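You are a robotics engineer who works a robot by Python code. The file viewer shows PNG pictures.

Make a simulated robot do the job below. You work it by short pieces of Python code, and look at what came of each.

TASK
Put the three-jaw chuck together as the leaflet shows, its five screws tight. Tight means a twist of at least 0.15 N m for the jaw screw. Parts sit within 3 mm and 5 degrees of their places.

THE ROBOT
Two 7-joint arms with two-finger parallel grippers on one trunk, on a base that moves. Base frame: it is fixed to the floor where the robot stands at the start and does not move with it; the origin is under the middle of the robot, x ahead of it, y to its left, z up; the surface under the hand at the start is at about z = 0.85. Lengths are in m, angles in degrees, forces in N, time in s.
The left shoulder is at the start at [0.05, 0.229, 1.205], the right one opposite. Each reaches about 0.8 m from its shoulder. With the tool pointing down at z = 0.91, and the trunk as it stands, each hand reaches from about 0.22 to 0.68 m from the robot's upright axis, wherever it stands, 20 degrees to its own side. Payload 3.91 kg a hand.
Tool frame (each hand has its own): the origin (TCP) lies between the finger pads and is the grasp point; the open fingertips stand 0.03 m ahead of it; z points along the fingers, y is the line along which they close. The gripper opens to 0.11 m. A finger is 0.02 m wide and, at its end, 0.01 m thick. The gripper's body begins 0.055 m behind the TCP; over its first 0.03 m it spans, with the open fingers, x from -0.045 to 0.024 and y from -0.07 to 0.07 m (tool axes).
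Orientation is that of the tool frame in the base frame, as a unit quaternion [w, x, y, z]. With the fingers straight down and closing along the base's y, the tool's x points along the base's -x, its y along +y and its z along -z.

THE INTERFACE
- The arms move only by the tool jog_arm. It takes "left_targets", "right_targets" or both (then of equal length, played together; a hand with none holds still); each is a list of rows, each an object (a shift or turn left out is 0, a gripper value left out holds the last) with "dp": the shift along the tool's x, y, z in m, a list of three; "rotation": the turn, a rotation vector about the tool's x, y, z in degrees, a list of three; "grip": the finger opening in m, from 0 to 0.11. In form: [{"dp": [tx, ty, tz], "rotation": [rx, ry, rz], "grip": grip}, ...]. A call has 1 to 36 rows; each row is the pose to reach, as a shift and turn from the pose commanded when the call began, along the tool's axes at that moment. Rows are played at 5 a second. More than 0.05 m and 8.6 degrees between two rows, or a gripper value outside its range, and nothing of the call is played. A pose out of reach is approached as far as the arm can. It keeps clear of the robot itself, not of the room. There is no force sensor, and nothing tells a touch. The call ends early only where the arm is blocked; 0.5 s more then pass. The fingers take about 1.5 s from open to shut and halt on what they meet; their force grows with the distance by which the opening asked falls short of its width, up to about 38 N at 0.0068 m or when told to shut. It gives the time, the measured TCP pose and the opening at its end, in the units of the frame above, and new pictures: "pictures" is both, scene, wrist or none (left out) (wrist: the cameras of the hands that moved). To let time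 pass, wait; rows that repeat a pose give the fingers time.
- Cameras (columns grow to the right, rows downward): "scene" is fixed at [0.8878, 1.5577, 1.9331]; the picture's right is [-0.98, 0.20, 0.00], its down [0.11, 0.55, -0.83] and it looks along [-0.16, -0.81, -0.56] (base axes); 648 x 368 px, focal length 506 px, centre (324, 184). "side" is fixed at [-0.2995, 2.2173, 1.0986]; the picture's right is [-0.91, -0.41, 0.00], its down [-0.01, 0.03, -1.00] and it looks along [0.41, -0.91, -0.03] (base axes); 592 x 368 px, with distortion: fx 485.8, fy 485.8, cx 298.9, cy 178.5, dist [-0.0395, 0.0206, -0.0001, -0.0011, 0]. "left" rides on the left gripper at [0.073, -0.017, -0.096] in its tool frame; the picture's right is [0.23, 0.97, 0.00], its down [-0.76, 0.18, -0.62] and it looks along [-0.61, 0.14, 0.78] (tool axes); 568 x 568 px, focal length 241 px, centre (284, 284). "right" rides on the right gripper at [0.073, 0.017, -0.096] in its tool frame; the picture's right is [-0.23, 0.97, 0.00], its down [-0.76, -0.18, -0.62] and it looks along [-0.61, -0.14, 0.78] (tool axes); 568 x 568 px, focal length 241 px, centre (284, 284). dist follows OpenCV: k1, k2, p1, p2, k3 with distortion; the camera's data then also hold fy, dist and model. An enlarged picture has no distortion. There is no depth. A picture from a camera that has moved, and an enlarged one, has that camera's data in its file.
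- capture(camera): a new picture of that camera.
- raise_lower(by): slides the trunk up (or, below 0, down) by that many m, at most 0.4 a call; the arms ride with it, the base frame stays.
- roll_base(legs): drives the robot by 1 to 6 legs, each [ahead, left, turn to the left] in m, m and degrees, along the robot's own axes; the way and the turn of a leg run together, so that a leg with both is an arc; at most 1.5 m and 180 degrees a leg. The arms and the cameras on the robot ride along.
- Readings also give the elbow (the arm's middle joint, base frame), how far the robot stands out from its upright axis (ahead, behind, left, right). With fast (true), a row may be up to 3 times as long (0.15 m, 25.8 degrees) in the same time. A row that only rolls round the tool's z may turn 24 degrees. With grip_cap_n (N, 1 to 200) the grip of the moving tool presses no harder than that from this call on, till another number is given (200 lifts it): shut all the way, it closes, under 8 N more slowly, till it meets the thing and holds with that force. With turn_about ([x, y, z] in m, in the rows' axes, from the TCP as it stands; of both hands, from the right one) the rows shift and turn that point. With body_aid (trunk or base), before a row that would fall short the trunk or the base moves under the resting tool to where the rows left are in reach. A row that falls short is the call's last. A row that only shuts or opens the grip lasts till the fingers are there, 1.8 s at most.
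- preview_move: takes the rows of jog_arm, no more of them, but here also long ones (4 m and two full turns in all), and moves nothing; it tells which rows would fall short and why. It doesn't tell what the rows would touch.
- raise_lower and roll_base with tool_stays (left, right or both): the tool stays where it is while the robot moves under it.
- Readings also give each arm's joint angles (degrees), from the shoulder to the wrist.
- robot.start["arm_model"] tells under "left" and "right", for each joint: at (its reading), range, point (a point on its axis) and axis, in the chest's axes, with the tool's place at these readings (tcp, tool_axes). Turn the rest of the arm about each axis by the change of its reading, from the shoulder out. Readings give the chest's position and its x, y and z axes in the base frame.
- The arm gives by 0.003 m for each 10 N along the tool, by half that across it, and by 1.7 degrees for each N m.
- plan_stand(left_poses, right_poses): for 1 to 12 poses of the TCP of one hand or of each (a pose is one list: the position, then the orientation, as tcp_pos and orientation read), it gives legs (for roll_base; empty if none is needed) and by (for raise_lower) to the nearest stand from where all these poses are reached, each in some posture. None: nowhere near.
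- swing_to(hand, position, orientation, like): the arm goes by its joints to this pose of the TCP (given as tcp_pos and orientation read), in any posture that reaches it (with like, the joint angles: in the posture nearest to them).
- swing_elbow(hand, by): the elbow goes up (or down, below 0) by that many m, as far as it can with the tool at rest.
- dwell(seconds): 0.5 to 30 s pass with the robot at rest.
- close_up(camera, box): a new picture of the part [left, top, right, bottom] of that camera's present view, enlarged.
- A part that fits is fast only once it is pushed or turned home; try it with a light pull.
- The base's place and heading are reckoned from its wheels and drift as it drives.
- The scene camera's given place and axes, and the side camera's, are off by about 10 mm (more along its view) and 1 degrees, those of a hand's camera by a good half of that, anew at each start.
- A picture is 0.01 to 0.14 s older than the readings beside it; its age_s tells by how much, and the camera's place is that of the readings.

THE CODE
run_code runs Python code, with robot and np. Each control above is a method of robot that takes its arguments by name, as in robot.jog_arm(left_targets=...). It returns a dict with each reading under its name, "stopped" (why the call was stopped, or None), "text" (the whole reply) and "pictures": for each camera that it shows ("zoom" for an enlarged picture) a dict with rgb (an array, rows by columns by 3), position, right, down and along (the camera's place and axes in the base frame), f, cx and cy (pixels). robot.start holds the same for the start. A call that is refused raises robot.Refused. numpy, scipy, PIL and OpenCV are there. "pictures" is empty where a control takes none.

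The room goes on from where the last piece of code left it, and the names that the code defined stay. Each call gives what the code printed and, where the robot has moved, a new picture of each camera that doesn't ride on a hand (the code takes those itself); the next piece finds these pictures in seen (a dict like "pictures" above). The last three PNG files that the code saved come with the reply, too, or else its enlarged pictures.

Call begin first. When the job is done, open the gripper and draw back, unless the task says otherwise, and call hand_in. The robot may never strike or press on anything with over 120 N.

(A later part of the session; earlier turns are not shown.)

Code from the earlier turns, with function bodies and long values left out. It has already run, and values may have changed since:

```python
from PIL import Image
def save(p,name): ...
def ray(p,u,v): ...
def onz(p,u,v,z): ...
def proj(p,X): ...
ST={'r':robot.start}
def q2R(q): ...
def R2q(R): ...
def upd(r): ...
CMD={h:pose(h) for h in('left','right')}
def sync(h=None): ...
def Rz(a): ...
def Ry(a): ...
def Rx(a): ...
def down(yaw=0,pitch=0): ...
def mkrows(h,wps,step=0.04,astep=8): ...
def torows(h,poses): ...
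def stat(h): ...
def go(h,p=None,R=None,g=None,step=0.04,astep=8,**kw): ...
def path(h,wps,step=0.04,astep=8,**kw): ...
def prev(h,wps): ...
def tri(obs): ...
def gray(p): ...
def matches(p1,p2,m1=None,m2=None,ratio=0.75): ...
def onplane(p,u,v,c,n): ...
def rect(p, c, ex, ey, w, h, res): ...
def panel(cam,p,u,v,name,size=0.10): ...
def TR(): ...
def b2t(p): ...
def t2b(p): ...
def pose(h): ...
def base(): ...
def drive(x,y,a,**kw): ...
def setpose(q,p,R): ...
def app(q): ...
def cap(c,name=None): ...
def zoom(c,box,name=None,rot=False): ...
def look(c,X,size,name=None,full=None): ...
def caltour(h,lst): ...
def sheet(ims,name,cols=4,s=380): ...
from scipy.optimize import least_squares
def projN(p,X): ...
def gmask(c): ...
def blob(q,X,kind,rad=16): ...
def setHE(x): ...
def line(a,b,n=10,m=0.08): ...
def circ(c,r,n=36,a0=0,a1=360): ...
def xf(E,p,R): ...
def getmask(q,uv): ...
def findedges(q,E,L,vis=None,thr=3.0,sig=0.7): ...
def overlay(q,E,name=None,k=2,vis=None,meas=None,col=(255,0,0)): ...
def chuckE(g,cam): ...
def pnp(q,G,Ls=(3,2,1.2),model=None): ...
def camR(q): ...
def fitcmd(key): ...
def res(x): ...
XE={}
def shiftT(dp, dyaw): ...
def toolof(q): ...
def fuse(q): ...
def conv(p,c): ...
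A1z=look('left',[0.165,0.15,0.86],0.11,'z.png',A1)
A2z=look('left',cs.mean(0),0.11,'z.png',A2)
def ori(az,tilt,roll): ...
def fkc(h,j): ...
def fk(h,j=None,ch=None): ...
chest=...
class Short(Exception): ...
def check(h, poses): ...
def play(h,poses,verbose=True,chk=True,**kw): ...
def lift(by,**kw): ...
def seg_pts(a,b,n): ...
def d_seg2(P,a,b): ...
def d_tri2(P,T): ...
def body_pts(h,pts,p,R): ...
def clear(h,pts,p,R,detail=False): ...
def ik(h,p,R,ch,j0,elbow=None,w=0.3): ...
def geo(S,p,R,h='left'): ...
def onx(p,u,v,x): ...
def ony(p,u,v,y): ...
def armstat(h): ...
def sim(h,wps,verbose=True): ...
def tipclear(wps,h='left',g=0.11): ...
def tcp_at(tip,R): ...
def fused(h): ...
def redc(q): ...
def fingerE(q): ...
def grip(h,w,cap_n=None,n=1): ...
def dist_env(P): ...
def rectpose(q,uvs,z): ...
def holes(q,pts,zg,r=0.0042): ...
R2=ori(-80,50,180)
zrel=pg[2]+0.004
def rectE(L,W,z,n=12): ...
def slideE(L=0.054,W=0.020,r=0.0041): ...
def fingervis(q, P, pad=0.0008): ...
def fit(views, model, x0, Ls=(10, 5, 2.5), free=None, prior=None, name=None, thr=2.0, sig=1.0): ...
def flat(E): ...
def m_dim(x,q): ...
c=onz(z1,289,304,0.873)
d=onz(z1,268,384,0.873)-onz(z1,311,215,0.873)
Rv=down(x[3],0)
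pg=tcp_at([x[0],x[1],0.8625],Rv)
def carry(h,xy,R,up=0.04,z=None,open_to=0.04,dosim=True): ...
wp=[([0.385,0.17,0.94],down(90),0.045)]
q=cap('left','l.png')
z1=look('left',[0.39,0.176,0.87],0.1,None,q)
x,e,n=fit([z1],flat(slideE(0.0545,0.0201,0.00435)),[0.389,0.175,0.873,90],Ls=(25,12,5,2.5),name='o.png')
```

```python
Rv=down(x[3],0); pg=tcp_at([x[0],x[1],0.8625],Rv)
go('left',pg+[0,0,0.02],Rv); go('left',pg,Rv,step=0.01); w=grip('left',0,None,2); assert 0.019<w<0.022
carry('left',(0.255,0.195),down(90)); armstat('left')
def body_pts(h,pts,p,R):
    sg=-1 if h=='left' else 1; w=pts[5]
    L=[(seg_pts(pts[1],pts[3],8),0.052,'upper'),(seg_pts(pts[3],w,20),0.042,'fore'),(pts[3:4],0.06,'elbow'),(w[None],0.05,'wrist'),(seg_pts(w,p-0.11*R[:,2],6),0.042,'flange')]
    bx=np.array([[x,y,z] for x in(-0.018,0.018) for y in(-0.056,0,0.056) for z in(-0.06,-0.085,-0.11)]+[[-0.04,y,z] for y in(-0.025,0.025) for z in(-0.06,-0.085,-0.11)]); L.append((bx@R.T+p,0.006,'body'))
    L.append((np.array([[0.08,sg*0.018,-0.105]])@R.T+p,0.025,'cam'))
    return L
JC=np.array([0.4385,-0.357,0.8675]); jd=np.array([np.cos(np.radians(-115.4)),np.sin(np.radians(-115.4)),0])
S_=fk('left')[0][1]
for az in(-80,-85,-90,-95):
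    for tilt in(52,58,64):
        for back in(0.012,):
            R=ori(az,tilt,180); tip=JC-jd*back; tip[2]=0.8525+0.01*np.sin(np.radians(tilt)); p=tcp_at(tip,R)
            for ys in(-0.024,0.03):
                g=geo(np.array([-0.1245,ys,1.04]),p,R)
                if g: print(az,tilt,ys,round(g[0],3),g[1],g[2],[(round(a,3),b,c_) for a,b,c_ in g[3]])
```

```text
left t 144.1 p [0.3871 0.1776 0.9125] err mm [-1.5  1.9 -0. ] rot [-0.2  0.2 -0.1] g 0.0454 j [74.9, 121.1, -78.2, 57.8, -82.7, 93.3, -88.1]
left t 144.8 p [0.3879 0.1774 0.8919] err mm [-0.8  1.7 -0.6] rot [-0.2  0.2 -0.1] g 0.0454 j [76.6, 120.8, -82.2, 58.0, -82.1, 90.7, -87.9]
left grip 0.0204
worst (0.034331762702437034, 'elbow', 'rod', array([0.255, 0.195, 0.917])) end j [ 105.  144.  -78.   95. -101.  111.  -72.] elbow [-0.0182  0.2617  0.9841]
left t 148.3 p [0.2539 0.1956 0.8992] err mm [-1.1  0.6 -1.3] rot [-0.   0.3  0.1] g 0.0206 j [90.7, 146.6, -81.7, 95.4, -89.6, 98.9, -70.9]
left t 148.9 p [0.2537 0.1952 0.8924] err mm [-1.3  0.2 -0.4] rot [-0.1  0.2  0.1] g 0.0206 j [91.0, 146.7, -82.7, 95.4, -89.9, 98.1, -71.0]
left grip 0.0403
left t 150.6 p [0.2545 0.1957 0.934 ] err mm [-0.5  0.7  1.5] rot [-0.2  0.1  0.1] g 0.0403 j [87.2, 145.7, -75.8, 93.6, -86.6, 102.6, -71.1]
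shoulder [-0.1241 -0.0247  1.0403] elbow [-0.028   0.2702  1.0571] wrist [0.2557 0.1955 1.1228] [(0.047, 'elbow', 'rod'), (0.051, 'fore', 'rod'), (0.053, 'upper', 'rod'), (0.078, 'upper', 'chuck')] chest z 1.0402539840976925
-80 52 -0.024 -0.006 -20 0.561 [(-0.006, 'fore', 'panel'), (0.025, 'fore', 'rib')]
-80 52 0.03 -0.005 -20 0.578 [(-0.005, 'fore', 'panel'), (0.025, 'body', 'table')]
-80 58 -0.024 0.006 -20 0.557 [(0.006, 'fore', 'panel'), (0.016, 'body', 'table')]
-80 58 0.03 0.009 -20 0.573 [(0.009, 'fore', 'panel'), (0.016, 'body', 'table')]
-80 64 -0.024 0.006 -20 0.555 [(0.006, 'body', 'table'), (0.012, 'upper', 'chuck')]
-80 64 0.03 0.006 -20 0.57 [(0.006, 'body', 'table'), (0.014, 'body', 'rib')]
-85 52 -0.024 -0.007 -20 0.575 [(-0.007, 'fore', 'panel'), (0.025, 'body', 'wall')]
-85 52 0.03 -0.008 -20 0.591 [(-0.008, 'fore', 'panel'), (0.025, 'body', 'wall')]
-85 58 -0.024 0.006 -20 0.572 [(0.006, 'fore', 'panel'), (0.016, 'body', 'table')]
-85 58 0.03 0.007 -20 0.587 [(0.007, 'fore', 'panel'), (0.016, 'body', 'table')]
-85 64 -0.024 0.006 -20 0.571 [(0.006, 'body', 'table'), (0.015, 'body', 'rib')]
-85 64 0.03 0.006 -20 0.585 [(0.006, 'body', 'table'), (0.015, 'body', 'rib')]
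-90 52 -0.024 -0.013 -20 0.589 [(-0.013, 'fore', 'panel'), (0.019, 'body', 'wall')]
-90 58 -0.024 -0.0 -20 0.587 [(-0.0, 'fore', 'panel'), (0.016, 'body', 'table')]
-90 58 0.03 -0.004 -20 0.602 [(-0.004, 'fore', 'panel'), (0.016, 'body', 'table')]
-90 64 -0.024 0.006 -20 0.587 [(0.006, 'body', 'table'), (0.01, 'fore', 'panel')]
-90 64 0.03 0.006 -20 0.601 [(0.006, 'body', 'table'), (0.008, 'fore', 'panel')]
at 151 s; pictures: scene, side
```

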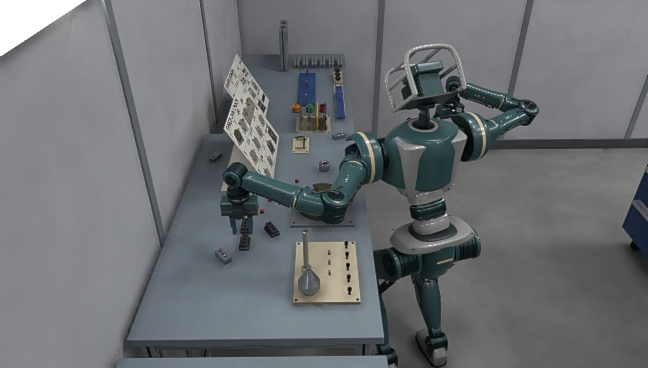

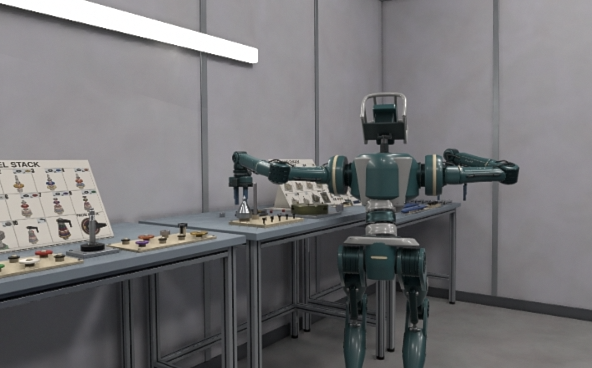

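```python
_bp=body_pts
def body_pts(h,pts,p,R):
    L=_bp(h,pts,p,R); w=pts[5]
    if np.linalg.norm(pts[4]-pts[3])>1e-6:
        e=w+(pts[4]-w)/np.linalg.norm(pts[4]-w)*0.30
        L[1]=(seg_pts(e,e*.4+w*.6,12),0.042,'fore'); L.append((seg_pts(e*.4+w*.6,w,10),0.038,'fore2'))
    return L
j0=np.array([96.0, 95.8, -101.9, 67.3, -57.4, 41.6, -41.7])
for az in(-80,-84,-88):
    for tilt in(58,61,64):
        R=ori(az,tilt,180); tip=JC-jd*0.014; tip[2]=0.8535+0.01*np.sin(np.radians(tilt)); p=tcp_at(tip,R)
        for ez in(1.04,1.0):
            j,e=ik('left',p,R,chest(),j0,elbow=ez); F=fk('left',j)
            print(az,tilt,ez,round(e,1),np.round(j),[(round(a,3),b,c) for a,b,c in clear('left',*F,True)])
```

```text
-80 58 1.04 0.0 [  97.   83. -113.   56.  -26.   39.  -69.] [(0.007, 'fore', 'panel'), (0.011, 'fore2', 'panel'), (0.017, 'body', 'table'), (0.019, 'body', 'rib')]
-80 58 1.0 0.0 [ 39.  80. -39.  56. -50.  45. -59.] [(0.014, 'fore', 'panel'), (0.017, 'body', 'table'), (0.018, 'fore2', 'panel'), (0.019, 'body', 'rib')]
-80 61 1.04 0.0 [  99.   83. -117.   57.  -18.   38.  -75.] [(0.011, 'fore', 'panel'), (0.012, 'body', 'table'), (0.015, 'fore2', 'panel'), (0.016, 'body', 'rib')]
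-80 61 1.0 0.0 [ 36.  81. -38.  57. -43.  42. -64.] [(0.012, 'body', 'table'), (0.016, 'body', 'rib'), (0.019, 'fore', 'panel'), (0.023, 'fore2', 'panel')]
-80 64 1.04 0.0 [ 101.   83. -121.   57.   -9.   37.  -83.] [(0.007, 'body', 'table'), (0.013, 'body', 'rib'), (0.015, 'fore', 'panel'), (0.02, 'fore2', 'panel')]
-80 64 1.0 0.0 [ 33.  81. -38.  57. -35.  40. -69.] [(0.007, 'body', 'table'), (0.013, 'body', 'rib'), (0.022, 'flange', 'rib'), (0.024, 'fore', 'panel')]
-84 58 1.04 0.0 [  96.   80. -113.   51.  -21.   46.  -75.] [(0.007, 'fore', 'panel'), (0.014, 'fore2', 'panel'), (0.017, 'body', 'table'), (0.02, 'body', 'rib')]
-84 58 1.0 0.0 [ 48.  79. -47.  51. -46.  50. -65.] [(0.015, 'fore', 'panel'), (0.017, 'body', 'table'), (0.02, 'body', 'rib'), (0.023, 'fore2', 'panel')]
-84 61 1.04 0.0 [  97.   81. -117.   51.  -13.   44.  -81.] [(0.011, 'fore', 'panel'), (0.012, 'body', 'table'), (0.017, 'body', 'rib'), (0.019, 'fore2', 'panel')]
-84 61 1.0 0.0 [ 46.  79. -48.  51. -39.  48. -70.] [(0.012, 'body', 'table'), (0.017, 'body', 'rib'), (0.02, 'fore', 'panel'), (0.026, 'body', 'wall')]
-84 64 1.04 0.0 [  99.   81. -121.   51.   -4.   44.  -87.] [(0.007, 'body', 'table'), (0.014, 'body', 'rib'), (0.015, 'fore', 'panel'), (0.023, 'fore2', 'panel')]
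-84 64 1.0 0.0 [ 45.  80. -49.  51. -32.  47. -75.] [(0.007, 'body', 'table'), (0.014, 'body', 'rib'), (0.025, 'fore', 'panel'), (0.026, 'body', 'wall')]
-88 58 1.04 0.0 [  95.   77. -115.   44.  -15.   52.  -81.] [(0.004, 'fore', 'panel'), (0.017, 'body', 'table'), (0.018, 'fore2', 'panel'), (0.021, 'body', 'wall')]
-88 58 1.0 0.0 [ 56.  76. -54.  44. -44.  57. -71.] [(0.013, 'fore', 'panel'), (0.017, 'body', 'table'), (0.021, 'body', 'wall'), (0.024, 'body', 'rib')]
-88 61 1.04 0.0 [  96.   77. -120.   44.   -7.   51.  -86.] [(0.008, 'fore', 'panel'), (0.012, 'body', 'table'), (0.021, 'body', 'wall'), (0.021, 'body', 'rib')]
-88 61 1.0 0.0 [ 55.  77. -56.  44. -37.  55. -75.] [(0.012, 'body', 'table'), (0.019, 'fore', 'panel'), (0.021, 'body', 'wall'), (0.021, 'body', 'rib')]
-88 64 1.04 0.0 [  97.   77. -124.   44.    1.   51.  -92.] [(0.007, 'body', 'table'), (0.012, 'fore', 'panel'), (0.019, 'body', 'rib'), (0.021, 'body', 'wall')]
-88 64 1.0 0.0 [ 55.  77. -59.  44. -29.  54. -80.] [(0.007, 'body', 'table'), (0.019, 'body', 'rib'), (0.021, 'body', 'wall'), (0.023, 'fore', 'panel')]
at 151 s; pictures: none, as the robot has not moved
```

```python
R=ori(-84,60,180); tip=JC-jd*0.014; tip[2]=0.8535+0.01*np.sin(np.radians(60)); pg=tcp_at(tip,R); print(pg)
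wp=[([0.36,0.08,0.95],ori(-84,20,180),0.056),([0.41,-0.04,0.93],ori(-80,50,180)),([0.432,-0.14,0.905],R),([0.438,-0.22,0.89],R)]
sim('left',wp+[(pg,R)]); print(check('left',mkrows('left',wp+[(pg,R)])))
for w in wp: path('left',[w],step=0.025); armstat('left')
q=cap('left','l.png'); z1=look('left',JC,0.12,'z.png',q); zoom('scene',[170,100,320,220],'z2.png')
```

```text
[ 0.4418 -0.3185  0.8772]
worst (0.006372031780479764, 'fore', 'panel', array([ 0.442, -0.319,  0.877])) end j [ 109.   79. -133.   51.   -8.   44.  -83.] elbow [0.1846 0.0083 1.0507]
every row is in reach
left t 152.6 p [0.359  0.0809 0.9495] err mm [-1.   0.9 -0.5] rot [-0.   0.2  0.1] g 0.0562 j [90.5, 124.1, -72.6, 72.6, -77.1, 98.2, -61.9]
shoulder [-0.1246 -0.0233  1.0374] elbow [0.0731 0.2163 1.042 ] wrist [0.3531 0.1478 1.1272] [(0.057, 'elbow', 'rod'), (0.058, 'fore', 'rod'), (0.065, 'upper', 'rod'), (0.071, 'upper', 'chuck')] chest z 1.0373539840976924
left t 154.3 p [ 0.4099 -0.0394  0.9301] err mm [-0.1  0.6  0.1] rot [0.2 0.2 0.3] g 0.0562 j [112.7, 118.2, -92.4, 69.2, -63.5, 76.8, -60.4]
shoulder [-0.1238 -0.0254  1.0443] elbow [0.1017 0.1823 0.9937] wrist [0.3852 0.1021 1.0532] [(0.048, 'upper', 'chuck'), (0.059, 'body', 'wall'), (0.076, 'cam', 'wall'), (0.08, 'body', 'table')] chest z 1.0442539840976925
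left t 155.7 p [ 0.4322 -0.1391  0.9042] err mm [ 0.2  0.9 -0.8] rot [-0.2  0.2 -0. ] g 0.0562 j [124.7, 108.3, -114.4, 61.5, -48.3, 64.9, -70.5]
shoulder [-0.1239 -0.0252  1.0429] elbow [0.1374 0.1344 0.9905] wrist [0.4169 0.024  1.0005] [(0.034, 'body', 'wall'), (0.04, 'upper', 'chuck'), (0.042, 'body', 'table'), (0.053, 'cam', 'wall')] chest z 1.0429539840976925
left t 157.0 p [ 0.4383 -0.2192  0.8911] err mm [0.3 0.8 1.1] rot [ 0.1  0.2 -0.1] g 0.0562 j [125.3, 97.1, -129.8, 58.9, -34.4, 53.2, -73.7]
shoulder [-0.1241 -0.0249  1.0429] elbow [0.1631 0.0912 1.0191] wrist [ 0.4229 -0.0564  0.9866] [(0.026, 'body', 'rib'), (0.028, 'body', 'wall'), (0.028, 'body', 'table'), (0.047, 'cam', 'wall')] chest z 1.0429539840976925
at 157 s; pictures: scene, side, l.png, z.png, z2.png
```

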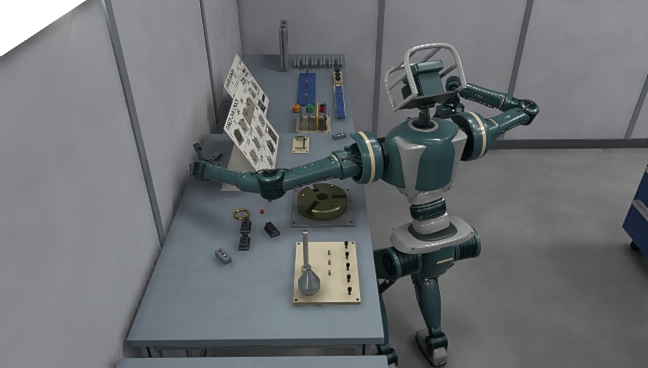

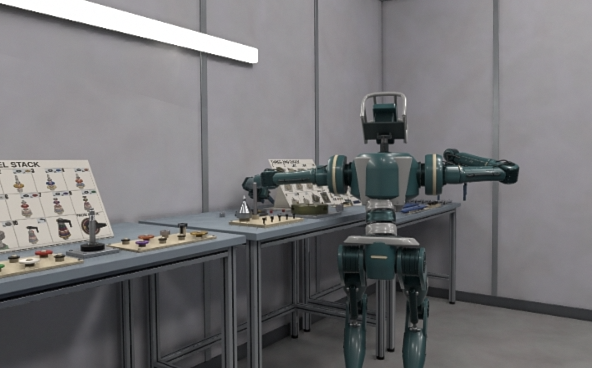

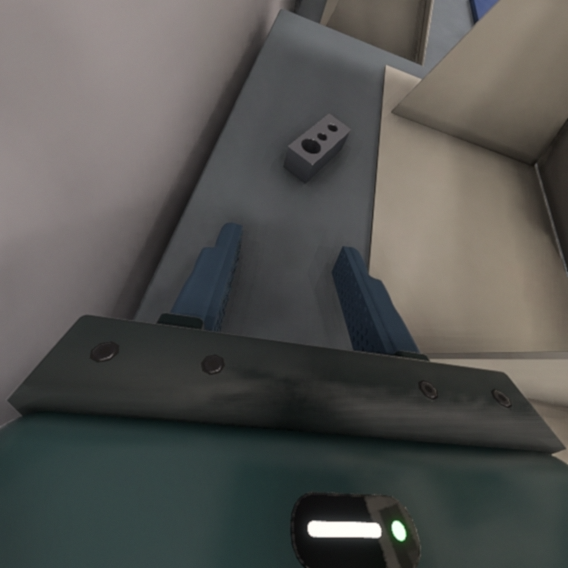

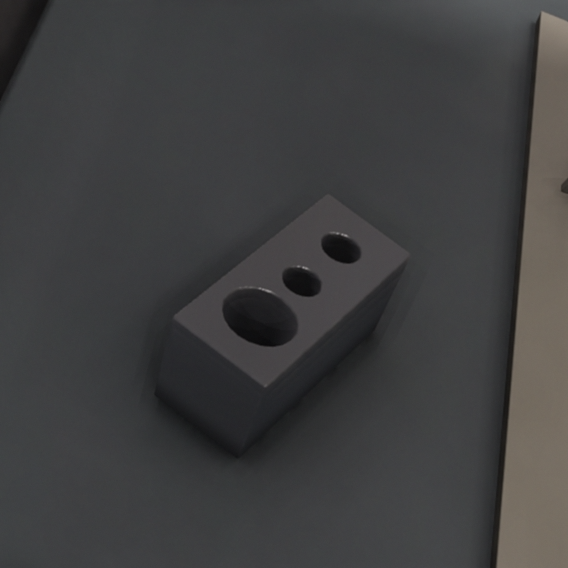

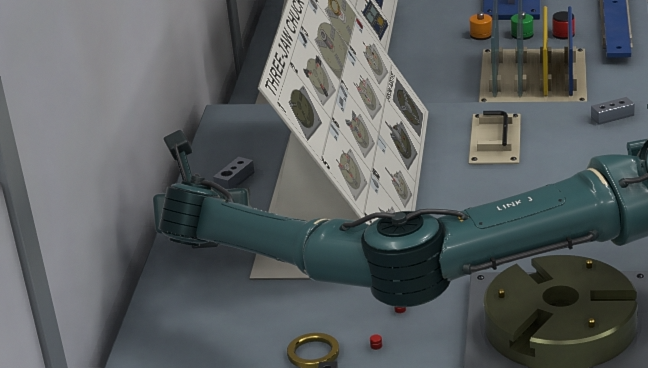

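```python
for zz in(0.8675,0.8695): cs=rectpose(z1,[(175,318),(328,194),(411,254),(265,389)],zz)
print([onz(z1,u,v,0.8495) for u,v in[(155,395),(239,456),(374,336)]],cs)
r=upd(robot.swing_elbow(hand='left',by=0.03)); print(r['stopped']); stat('left'); armstat('left')
```

```text
[ 0.436  -0.3586  0.8675] -115.08563101011872 0.059912739275700226 0.023510022309693263
[ 0.4363 -0.3557  0.8695] -115.08563101011872 0.0589837981138739 0.023145501713523673
[array([ 0.4592, -0.3352,  0.8495]), array([ 0.4383, -0.326 ,  0.8495]), array([ 0.4129, -0.3761,  0.8495])] [[ 0.4591 -0.3343  0.8695]
 [ 0.4343 -0.3873  0.8695]
 [ 0.4133 -0.3775  0.8695]
 [ 0.4385 -0.3237  0.8695]]
None
left t 159.1 p [ 0.4379 -0.2198  0.8908] err mm [-0.1  0.2  0.8] rot [ 0.   0.1 -0.1] g 0.0562 j [96.1, 95.1, -109.0, 58.7, -23.5, 50.6, -79.4]
shoulder [-0.1245 -0.0242  1.0512] elbow [0.1647 0.089  1.0438] wrist [ 0.4221 -0.0556  0.9871] [(0.026, 'body', 'rib'), (0.028, 'body', 'table'), (0.028, 'body', 'wall'), (0.048, 'cam', 'wall')] chest z 1.0512539840976924
at 159 s; pictures: scene, side
```

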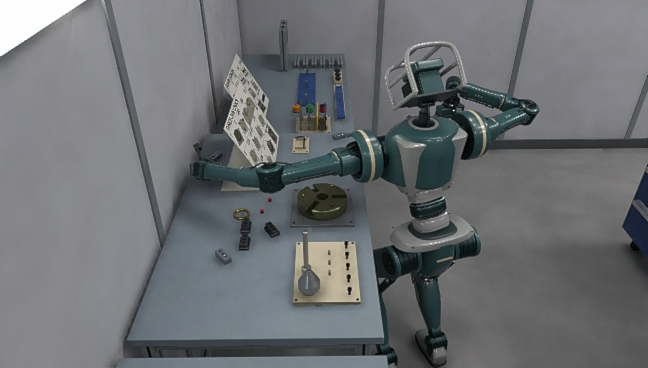

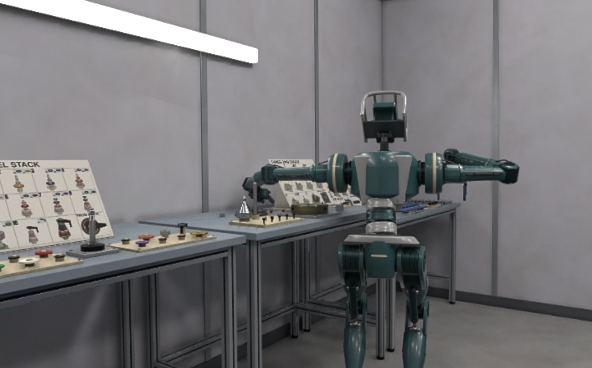

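```python
lift(-0.02,tool_stays='left'); stat('left'); armstat('left')
JC=np.array([0.4362,-0.3565,0.8685]); tip=JC-jd*0.014; tip[2]=0.8535+0.01*np.sin(np.radians(60)); pg=tcp_at(tip,R); print(pg)
go('left',[0.439,-0.275,0.882],R,step=0.015); armstat('left')
j,e=ik('left',pg,R,chest(),np.array(ST['r']['left_joint angles'])); print(np.round(j),clear('left',*fk('left',j),True))
zoom('scene',[190,110,310,210],'z2.png')
```

```text
None [-0.3569 -0.0558  1.0328] [0.464, 0.295, 0.783, 0.594]
left t 160.1 p [ 0.4381 -0.2198  0.891 ] err mm [0. 0. 0.] rot [0. 0. 0.] g 0.0562 j [95.6, 95.7, -104.5, 59.4, -28.0, 52.0, -75.5]
shoulder [-0.1245 -0.0249  1.0328] elbow [0.1637 0.091  1.0266] wrist [ 0.4223 -0.0569  0.9865] [(0.026, 'body', 'rib'), (0.028, 'body', 'table'), (0.028, 'body', 'wall'), (0.048, 'cam', 'wall')] chest z 1.0327539840976925
[ 0.4395 -0.318   0.8772]
left t 161.4 p [ 0.4402 -0.2749  0.8808] err mm [ 1.2  0.1 -1.2] rot [0.1 0.1 0. ] g 0.0562 j [92.9, 88.1, -105.6, 56.3, -24.3, 47.4, -75.5]
shoulder [-0.1245 -0.0249  1.0329] elbow [0.1764 0.0523 1.029 ] wrist [ 0.4224 -0.1123  0.9769] [(0.009, 'body', 'rib'), (0.018, 'body', 'table'), (0.028, 'body', 'wall'), (0.035, 'flange', 'rib')] chest z 1.0328539840976925
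[  91.   82. -106.   52.  -22.   45.  -75.] [(0.013206950910402485, 'fore', 'panel'), (0.013519116962855132, 'body', 'table'), (0.01594803691253014, 'body', 'rib'), (0.01963172490177016, 'fore2', 'panel')]
at 161 s; pictures: scene, side, z2.png
```

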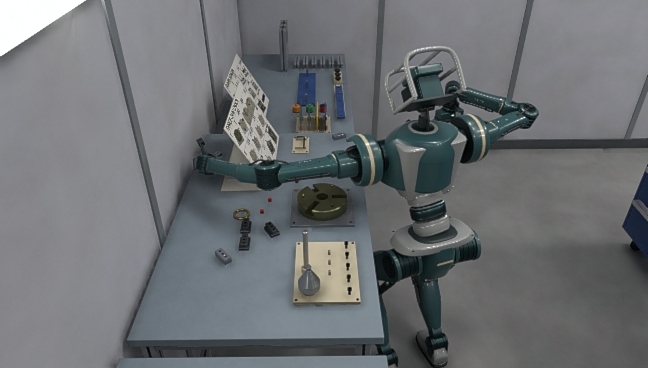

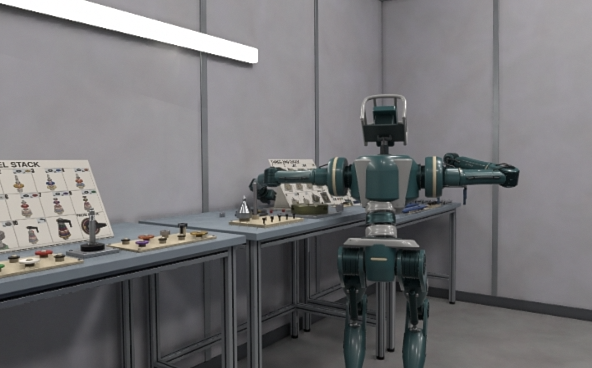

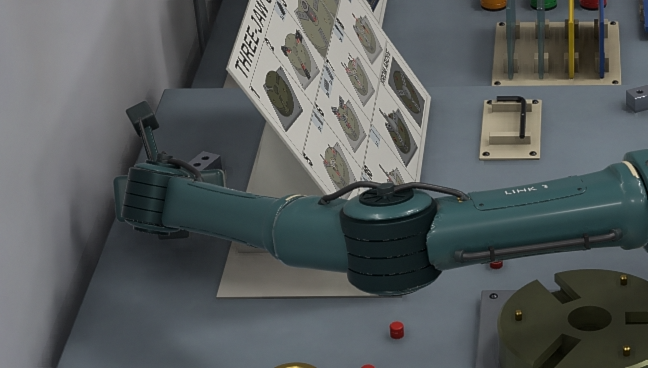

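```python
go('left',[0.441,-0.30,0.879],R,step=0.008); armstat('left')
p,_=pose('left'); assert np.linalg.norm(p-CMD['left'][0])<0.003
go('left',pg+[0.0015,0.002,0],R,step=0.005); armstat('left')
q=cap('left','l.png'); zoom('scene',[190,110,310,210],'z2.png')
```

```text
left t 162.6 p [ 0.443  -0.2989  0.8795] err mm [2.  1.1 0.5] rot [-0.2  0.2 -0. ] g 0.0562 j [91.4, 83.9, -105.4, 52.7, -22.5, 46.6, -75.8]
shoulder [-0.1244 -0.0249  1.0329] elbow [0.1813 0.0302 1.0288] wrist [ 0.4258 -0.1361  0.9745] [(0.013, 'body', 'rib'), (0.016, 'body', 'table'), (0.025, 'body', 'wall'), (0.026, 'fore', 'panel')] chest z 1.0328539840976925
left t 163.8 p [ 0.4436 -0.3148  0.8749] err mm [ 2.6  1.2 -2.3] rot [ 0.   0.1 -0.1] g 0.0562 j [90.4, 81.2, -105.2, 50.7, -21.5, 46.0, -75.9]
shoulder [-0.1244 -0.0251  1.0328] elbow [0.1836 0.0156 1.028 ] wrist [ 0.4261 -0.1531  0.9722] [(0.013, 'body', 'table'), (0.014, 'fore', 'panel'), (0.018, 'body', 'rib'), (0.021, 'fore2', 'panel')] chest z 1.0328539840976925
at 164 s; pictures: scene, side, l.png, z2.png
```

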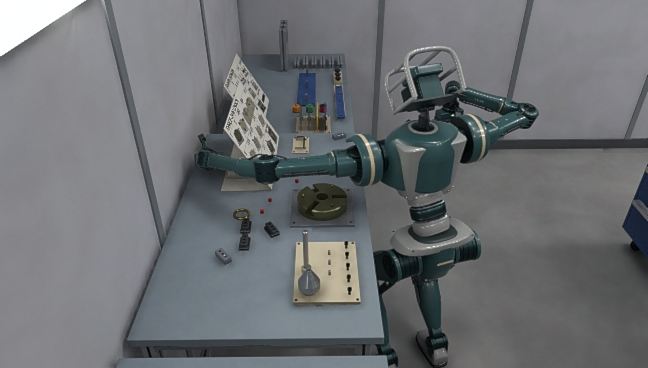

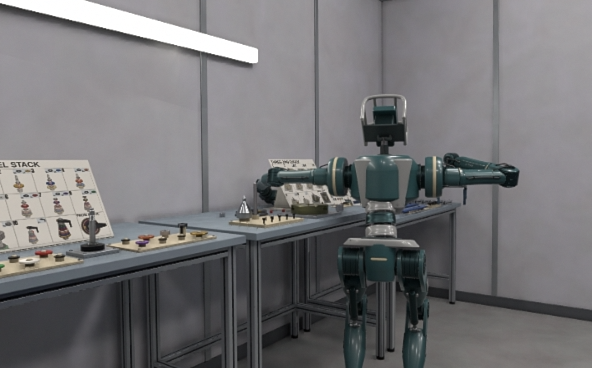

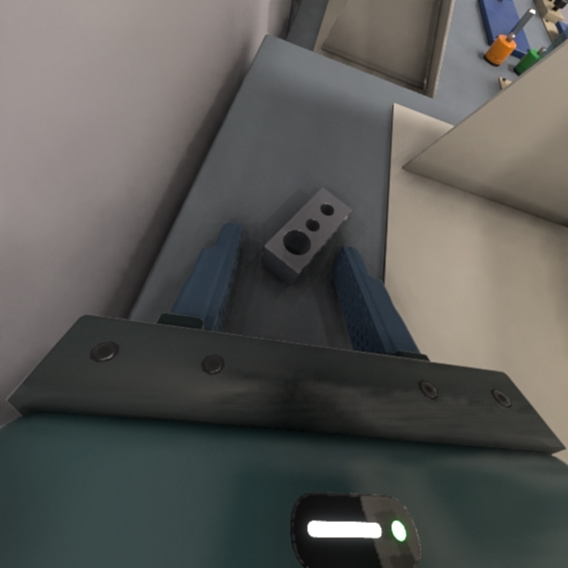

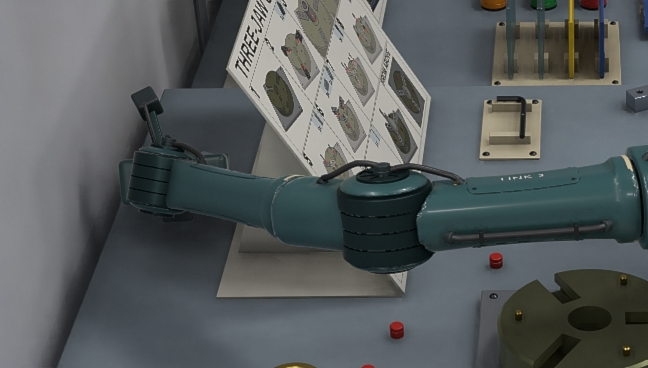

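```python
print(toolof(q)[0]-CMD['left'][0])
w=grip('left',0,200,3); stat('left')
q=cap('left','l.png'); z1=look('left',JC,0.10,'z.png',q)
```

```text
[ 0.0024  0.0004 -0.0018]
left grip 0.0236
left t 165.1 p [ 0.4428 -0.3157  0.8775] err mm [1.8 0.3 0.3] rot [0.  0.1 0.1] g 0.0236 j [90.4, 81.3, -105.1, 51.0, -21.7, 45.8, -75.7]
at 165 s; pictures: scene, side, l.png, z.png
```

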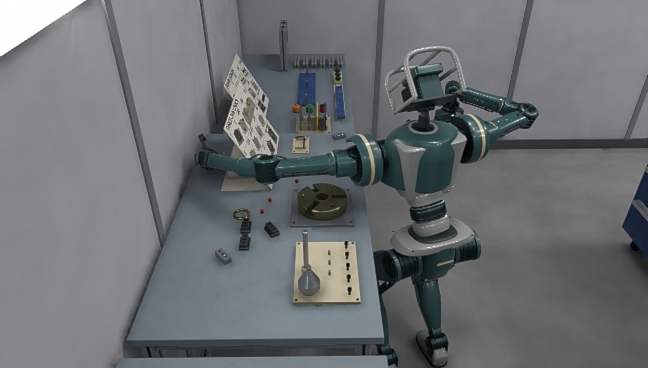

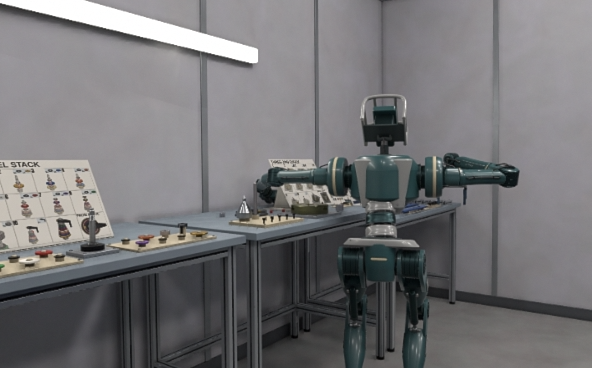

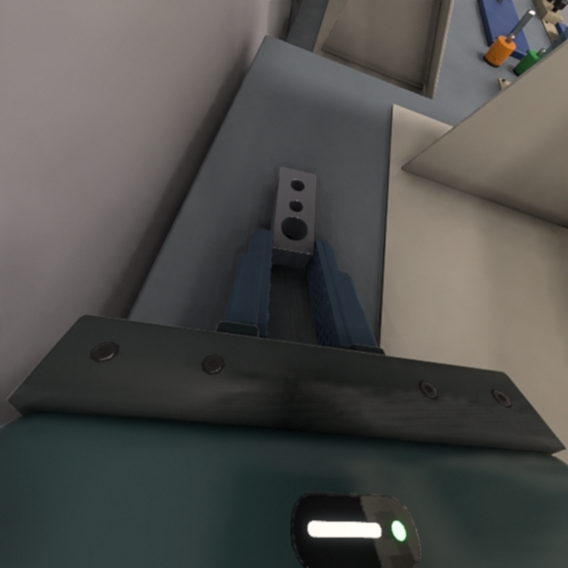

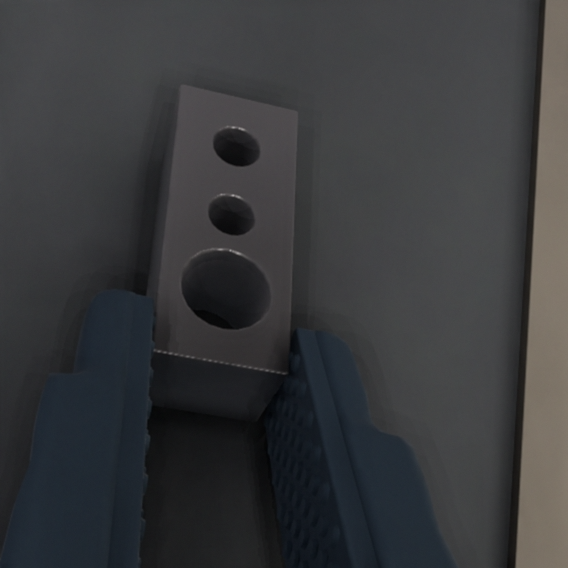

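```python
zz=CMD['left'][0][2]+0.002
go('left',[0.441,-0.27,zz],R,step=0.008); armstat('left')
w=ST['r']['left_grip_width']; assert w>0.02
wp=[([0.44,-0.20,zz],R),([0.43,-0.12,zz],R)]
print(sim('left',wp))
for w in wp: path('left',[w],step=0.012); armstat('left')
q=cap('left','l.png')
```

```text
left t 166.8 p [ 0.4412 -0.2711  0.8778] err mm [ 0.2 -1.1 -1.4] rot [ 0.2  0.2 -0. ] g 0.0236 j [90.4, 88.2, -103.7, 55.4, -23.4, 48.0, -76.6]
shoulder [-0.1243 -0.0251  1.0328] elbow [0.1765 0.0527 1.0282] wrist [ 0.4252 -0.1072  0.974 ] [(0.012, 'body', 'rib'), (0.015, 'body', 'table'), (0.025, 'body', 'wall'), (0.039, 'flange', 'rib')] chest z 1.0328539840976925
worst (0.010304818735818325, 'body', 'rib', array([ 0.441, -0.247,  0.879])) end j [  91.  107. -103.   62.  -23.   59.  -84.] elbow [0.135  0.1459 1.027 ]
(0.010304818735818325, 'body', 'rib', array([ 0.441, -0.247,  0.879]))
left t 168.4 p [ 0.4401 -0.2005  0.8805] err mm [ 0.1 -0.5  1.3] rot [0.2 0.1 0.1] g 0.0236 j [90.1, 97.3, -101.8, 59.0, -24.4, 53.0, -79.1]
shoulder [-0.1239 -0.0241  1.0278] elbow [0.1608 0.1001 1.0236] wrist [ 0.4238 -0.0365  0.9735] [(0.014, 'body', 'table'), (0.027, 'body', 'wall'), (0.038, 'body', 'rib'), (0.038, 'flange', 'table')] chest z 1.0278539840976926
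left t 170.2 p [ 0.4308 -0.1198  0.8803] err mm [0.8 0.2 1.1] rot [ 0.2  0.2 -0. ] g 0.0236 j [92.4, 107.2, -102.0, 61.4, -25.8, 59.6, -82.2]
shoulder [-0.125  -0.0251  1.0278] elbow [0.1342 0.146  1.0205] wrist [0.4131 0.0432 0.9757] [(0.017, 'body', 'table'), (0.037, 'body', 'wall'), (0.041, 'flange', 'table'), (0.057, 'upper', 'chuck')] chest z 1.0278539840976926
at 170 s; pictures: scene, side, l.png
```

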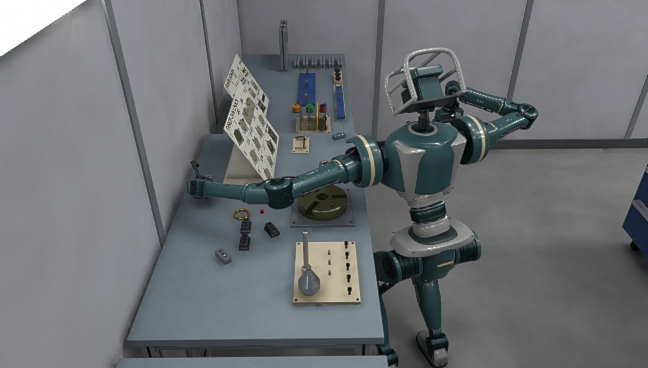

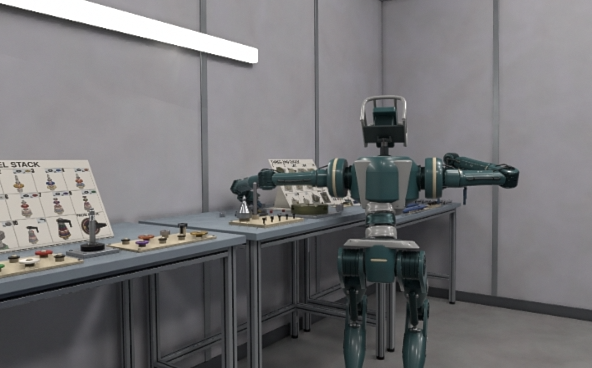

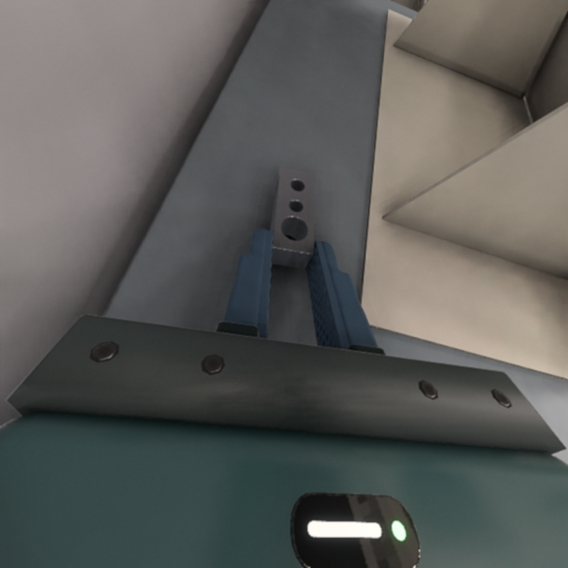

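```python
wp=[([0.425,-0.04,zz],R),([0.405,0.03,zz],R)]
print(sim('left',wp))
for w in wp: path('left',[w],step=0.012); armstat('left')
go('left',[0.405,0.03,zz-0.002],R); grip('left',0.045,None,2)
Rv=down(96,0)
wp=[([0.405,0.035,0.93],R),([0.405,-0.005,0.93],Rv)]
sim('left',wp); path('left',wp); armstat('left')
q=cap('left','l.png'); z1=look('left',[0.41,-0.02,0.868],0.1,'z.png',q)
```

```text
worst (0.015521641018882098, 'body', 'table', array([ 0.418, -0.017,  0.879])) end j [  93.  120. -102.   55.  -25.   76.  -92.] elbow [0.0902 0.1987 1.0166]
(0.015521641018882098, 'body', 'table', array([ 0.418, -0.017,  0.879]))
left t 171.9 p [ 0.4267 -0.0388  0.8787] err mm [ 1.7  1.2 -0.5] rot [ 0.2  0.2 -0. ] g 0.0236 j [92.1, 113.0, -102.2, 56.4, -24.0, 69.0, -88.1]
shoulder [-0.125  -0.0251  1.0278] elbow [0.1156 0.1713 1.0197] wrist [0.4088 0.123  0.9745] [(0.015, 'body', 'table'), (0.039, 'flange', 'table'), (0.042, 'body', 'wall'), (0.056, 'upper', 'chuck')] chest z 1.0278539840976926
left t 173.7 p [0.4073 0.0308 0.8781] err mm [ 2.3  0.8 -1.1] rot [ 0.2  0.2 -0. ] g 0.0236 j [91.6, 119.5, -101.9, 54.4, -23.5, 76.3, -92.5]
shoulder [-0.1249 -0.0253  1.0278] elbow [0.0918 0.1971 1.0198] wrist [0.389  0.1929 0.9748] [(0.016, 'body', 'table'), (0.04, 'flange', 'table'), (0.057, 'upper', 'chuck'), (0.062, 'body', 'wall')] chest z 1.0278539840976926
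left t 174.2 p [0.4062 0.0294 0.8768] err mm [ 1.2 -0.6 -0.4] rot [0.  0.1 0.1] g 0.0236 j [91.8, 119.6, -102.3, 54.6, -23.4, 76.1, -92.6]
left grip 0.0456
worst (0.03993907139339604, 'body', 'table', array([0.405, 0.032, 0.904])) end j [ 32. 114. -49.  64. -66.  87. -56.] elbow [0.1311 0.1185 1.1291]
left t 177.7 p [ 0.4057 -0.0038  0.9298] err mm [ 0.7  1.2 -0.2] rot [ 0.1  0.2 -0.1] g 0.0456 j [34.1, 113.1, -49.4, 64.4, -67.4, 87.2, -55.9]
shoulder [-0.124  -0.0243  1.0311] elbow [0.1329 0.1214 1.1275] wrist [ 0.4058 -0.0045  1.1195] [(0.056, 'body', 'wall'), (0.068, 'cam', 'wall'), (0.069, 'wrist', 'wall'), (0.07, 'upper', 'chuck')] chest z 1.0311539840976924
at 178 s; pictures: scene, side, l.png, z.png
```

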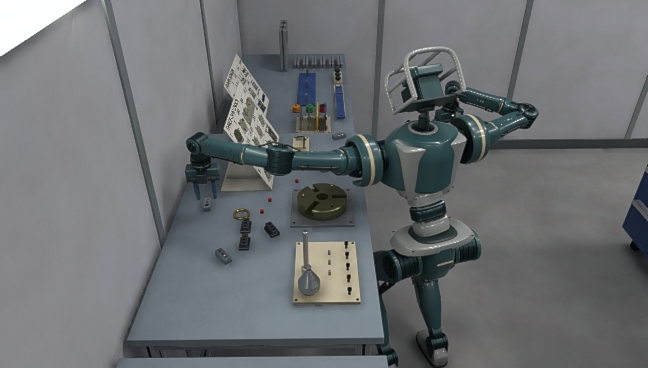

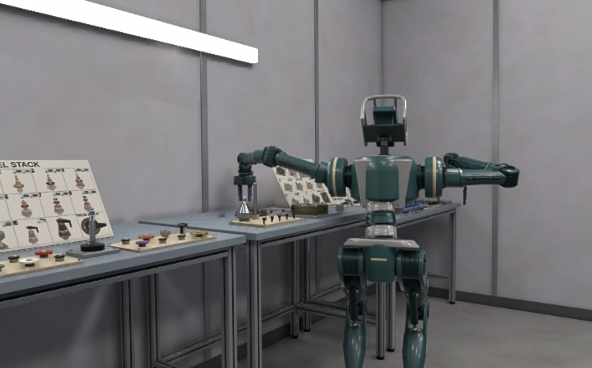

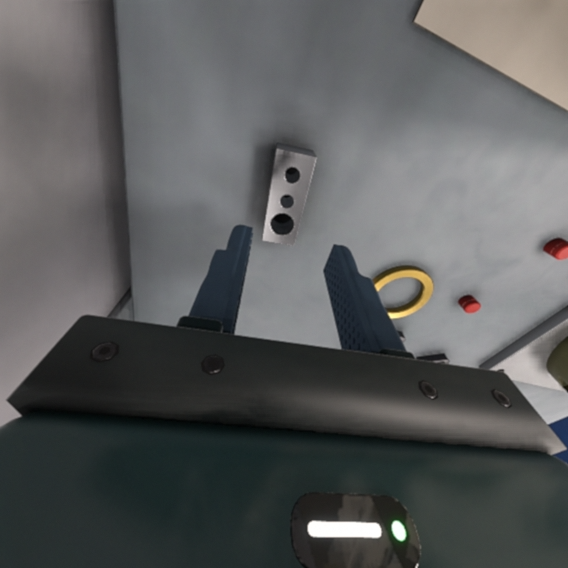

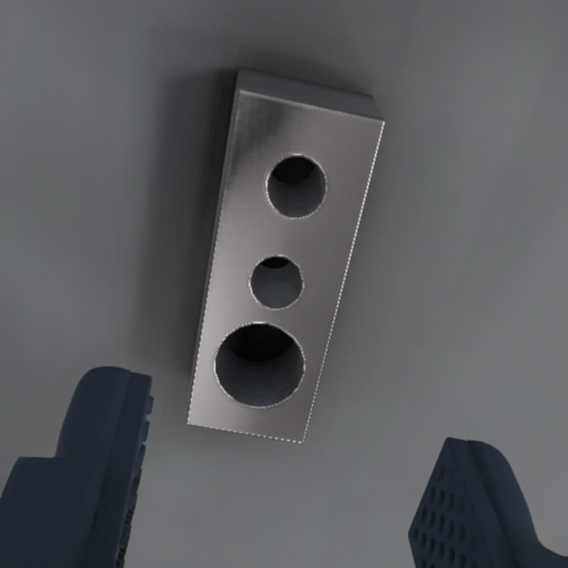

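```python
def jawE(off=0,L=0.058,W=0.023,r=(0.0047,0.0043,0.008),xb=0.016):
    E=rectE(L,W,0); E[:,0]+=off
    return np.vstack([E]+[circ([x,0,0],rr,14) for x,rr in zip((-.016,0,xb),r)])
def m_j(x,q):
    E=jawE(x[4],x[5],x[6],x[7:10],x[10]); return xf(E,x[:3],Rz(x[3])),np.ones(len(E),bool)
c=onz(z1,276,282,0.8685); d=onz(z1,259,365,0.8685)-onz(z1,296,186,0.8685)
x,e,n=fit([z1],m_j,[*c,np.degrees(np.arctan2(d[1],d[0])),0,0.058,0.023,0.0047,0.0043,0.008,0.016],name='o.png'); print(np.round(x*1000,2),e,n)
Rv=down(x[3],0); pg=tcp_at([x[0],x[1],0.856],Rv)
wp=[(pg+[0,0,0.025],Rv),(pg,Rv)]; sim('left',wp)
```

```text
[  411.9    -20.16   868.95 97421.7     55.33   -50.18    22.67     4.71
     4.48     8.14    15.83] 0.13373844349101843 71
worst (0.049239474108089494, 'body', 'wall', array([ 0.412, -0.02 ,  0.886])) end j [ 33. 109. -52.  64. -68.  82. -53.] elbow [0.1439 0.1117 1.1101]
at 178 s; pictures: o.png
```

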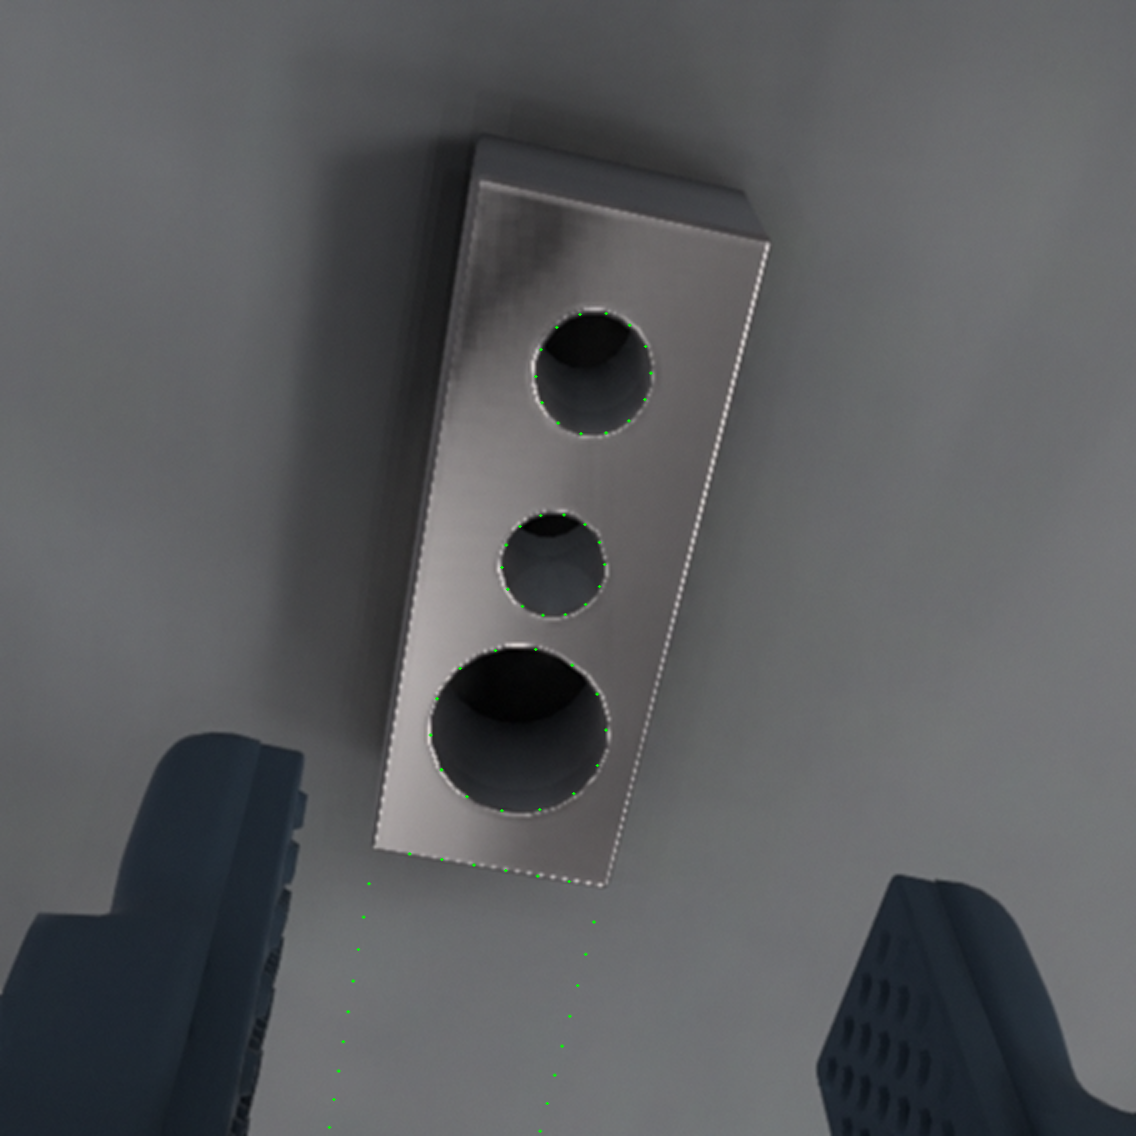

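```python
cs=rectpose(z1,[(239,90),(385,121),(304,443),(187,424)],0.869); print(x[:3])
path('left',wp,step=0.012); w=grip('left',0,None,2); assert 0.021<w<0.026
carry('left',(0.33,0.12),down(90),open_to=0.042); armstat('left')
```

```text
[ 0.4118 -0.0192  0.869 ] 97.76525933007889 0.023197256189156933 0.0582309699390841
[ 0.4119 -0.0202  0.8689]
left t 179.3 p [ 0.4126 -0.0197  0.8861] err mm [0.7 0.5 0.1] rot [ 0.1  0.1 -0.1] g 0.0456 j [32.5, 108.8, -51.1, 63.7, -68.2, 82.5, -53.0]
left grip 0.0236
worst (0.04924009086119042, 'body', 'wall', array([ 0.412, -0.02 ,  0.906])) end j [ 53. 133. -80.  84. -63.  75. -70.] elbow [0.0492 0.2037 1.1512]
left t 182.9 p [0.3293 0.1198 0.8922] err mm [-0.7 -0.2 -1.8] rot [-0.2 -0.   0.3] g 0.0236 j [53.0, 133.0, -79.8, 83.9, -62.8, 75.7, -69.9]
left t 183.7 p [0.3297 0.1194 0.8873] err mm [-0.3 -0.6  1. ] rot [-0.2 -0.   0.3] g 0.0236 j [53.3, 132.6, -80.9, 84.1, -63.1, 74.7, -69.8]
left grip 0.0417
left t 185.8 p [0.3302 0.1183 0.9263] err mm [ 0.2 -1.7  0.3] rot [-0.2 -0.1  0.1] g 0.0417 j [50.8, 134.4, -75.0, 82.6, -61.5, 79.8, -70.6]
shoulder [-0.1236 -0.0235  1.0286] elbow [0.045  0.2013 1.1609] wrist [0.3309 0.1195 1.1173] [(0.067, 'upper', 'chuck'), (0.124, 'upper', 'table'), (0.128, 'body', 'table'), (0.131, 'cam', 'panel')] chest z 1.0285539840976925
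at 186 s; pictures: scene, side
```

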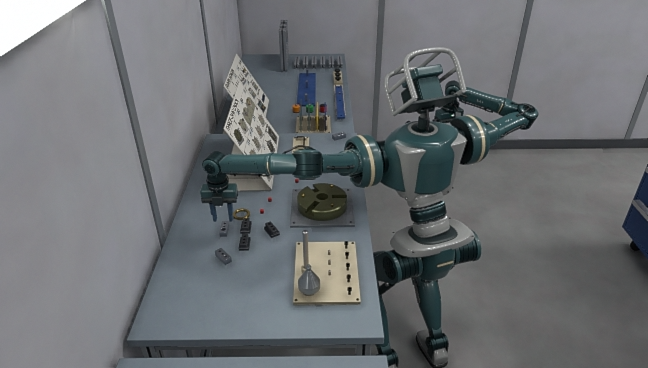

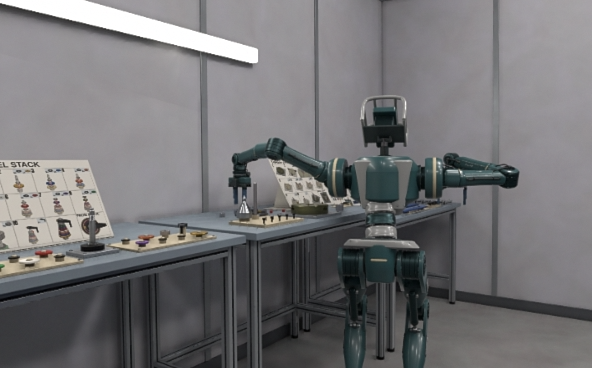

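```python
go('left',[0.33,0.08,1.0],down(70,0)); armstat('left')
drive(-0.475,-0.05,base()[2]); assert base()[0]<-0.46
lift(0.175); armstat('left')
b=base(); R_=Rz(b[2]); tgt=np.array([b[0],b[1],0])+R_@[0.36,0.28,1.12]
wp=[(tgt,down(b[2]+40))]; sim('left',wp); path('left',wp); armstat('left')
drive(-0.475,-0.05,-12); print(pose('left')[0],pose('right')[0])
```

```text
left t 186.8 p [0.33   0.0792 0.9997] err mm [ 0.  -0.8 -0.3] rot [ 0.1 -0.1 -0.1] g 0.0417 j [46.1, 134.0, -60.0, 79.9, -61.0, 90.7, -85.8]
shoulder [-0.1237 -0.0235  1.0285] elbow [0.0499 0.1874 1.1764] wrist [0.3306 0.0805 1.1903] [(0.067, 'upper', 'chuck'), (0.085, 'cam', 'panel'), (0.124, 'upper', 'table'), (0.129, 'body', 'wall')] chest z 1.0285539840976925
None [ -0.4684  -0.0536 -69.9505]
None [-0.4728 -0.0536  1.2024] [0.352, 0.295, 0.751, 0.594]
shoulder [-0.2406 -0.0223  1.2023] elbow [-0.0672  0.1888  1.3502] wrist [0.2137 0.0826 1.3637] [(0.207, 'body', 'panel'), (0.216, 'cam', 'panel'), (0.244, 'flange', 'panel'), (0.246, 'body', 'wall')] chest z 1.2023539840976925
worst (0.19020596671339202, 'body', 'panel', array([ 0.145, -0.005,  1.162])) end j [-18. 130.  24. 121. -56.  72. -99.] elbow [ 0.0055 -0.0202  1.3919]
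left t 194.6 p [-0.0806 -0.2974  1.1216] err mm [ 1.7 -1.6  1.6] rot [ 0.  -0.  -0.3] g 0.0417 j [-20.9, 127.6, 27.8, 121.1, -58.5, 74.5, -97.5]
shoulder [-0.2388 -0.0205  1.2036] elbow [ 0.0164 -0.02    1.3808] wrist [-0.0805 -0.2957  1.3103] [(0.273, 'upper', 'chuck'), (0.303, 'body', 'chuck'), (0.306, 'upper', 'table'), (0.321, 'body', 'table')] chest z 1.2036539840976925
None [ -0.4817  -0.0507 -12.5505]
[-0.0639  0.149   1.1205] [-0.2446 -0.4059  1.0949]
at 198 s; pictures: scene, side
```

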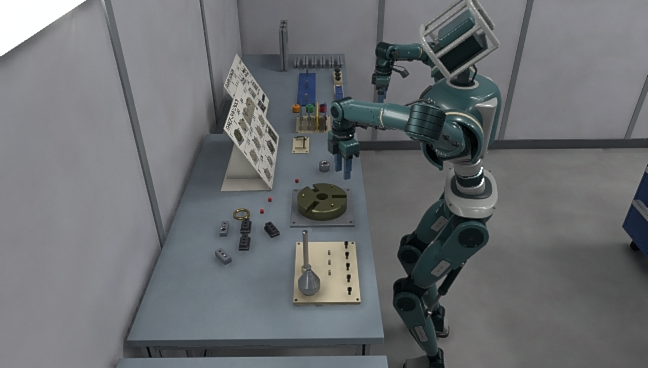

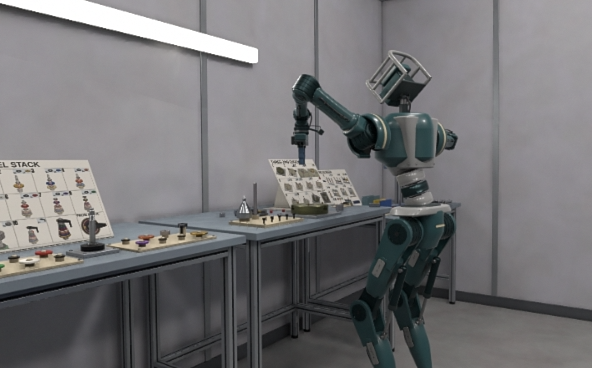

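```python
def swing(h,p,R,like=None):
    kw={} if like is None else {'like':[float(a) for a in like]}
    r=upd(robot.swing_to(hand=h,position=[float(a) for a in t2b(p)],orientation=R2q(TR()@R),**kw)); CMD[h]=(np.array(p,float),R); print(r['stopped']); stat(h)
    if r['stopped']: sync(h)
swing('left',[-0.08,0.10,1.15],down(0),[99,50,-77,115,-75,105,-105]); armstat('left')
```

```text
None
left t 202.1 p [-0.0792  0.1004  1.1491] err mm [ 0.8  0.4 -0.9] rot [-0.1 -0.  -0.2] g 0.0417 j [97.8, 58.7, -72.4, 121.7, -73.1, 108.0, -101.4]
shoulder [-0.3796  0.1629  1.2112] elbow [-0.1537  0.374   1.2413] wrist [-0.0801  0.0998  1.3403] [(0.242, 'elbow', 'rod'), (0.25, 'upper', 'rod'), (0.253, 'fore', 'rod'), (0.277, 'body', 'rod')] chest z 1.2112539840976926
at 202 s; pictures: scene, side
```

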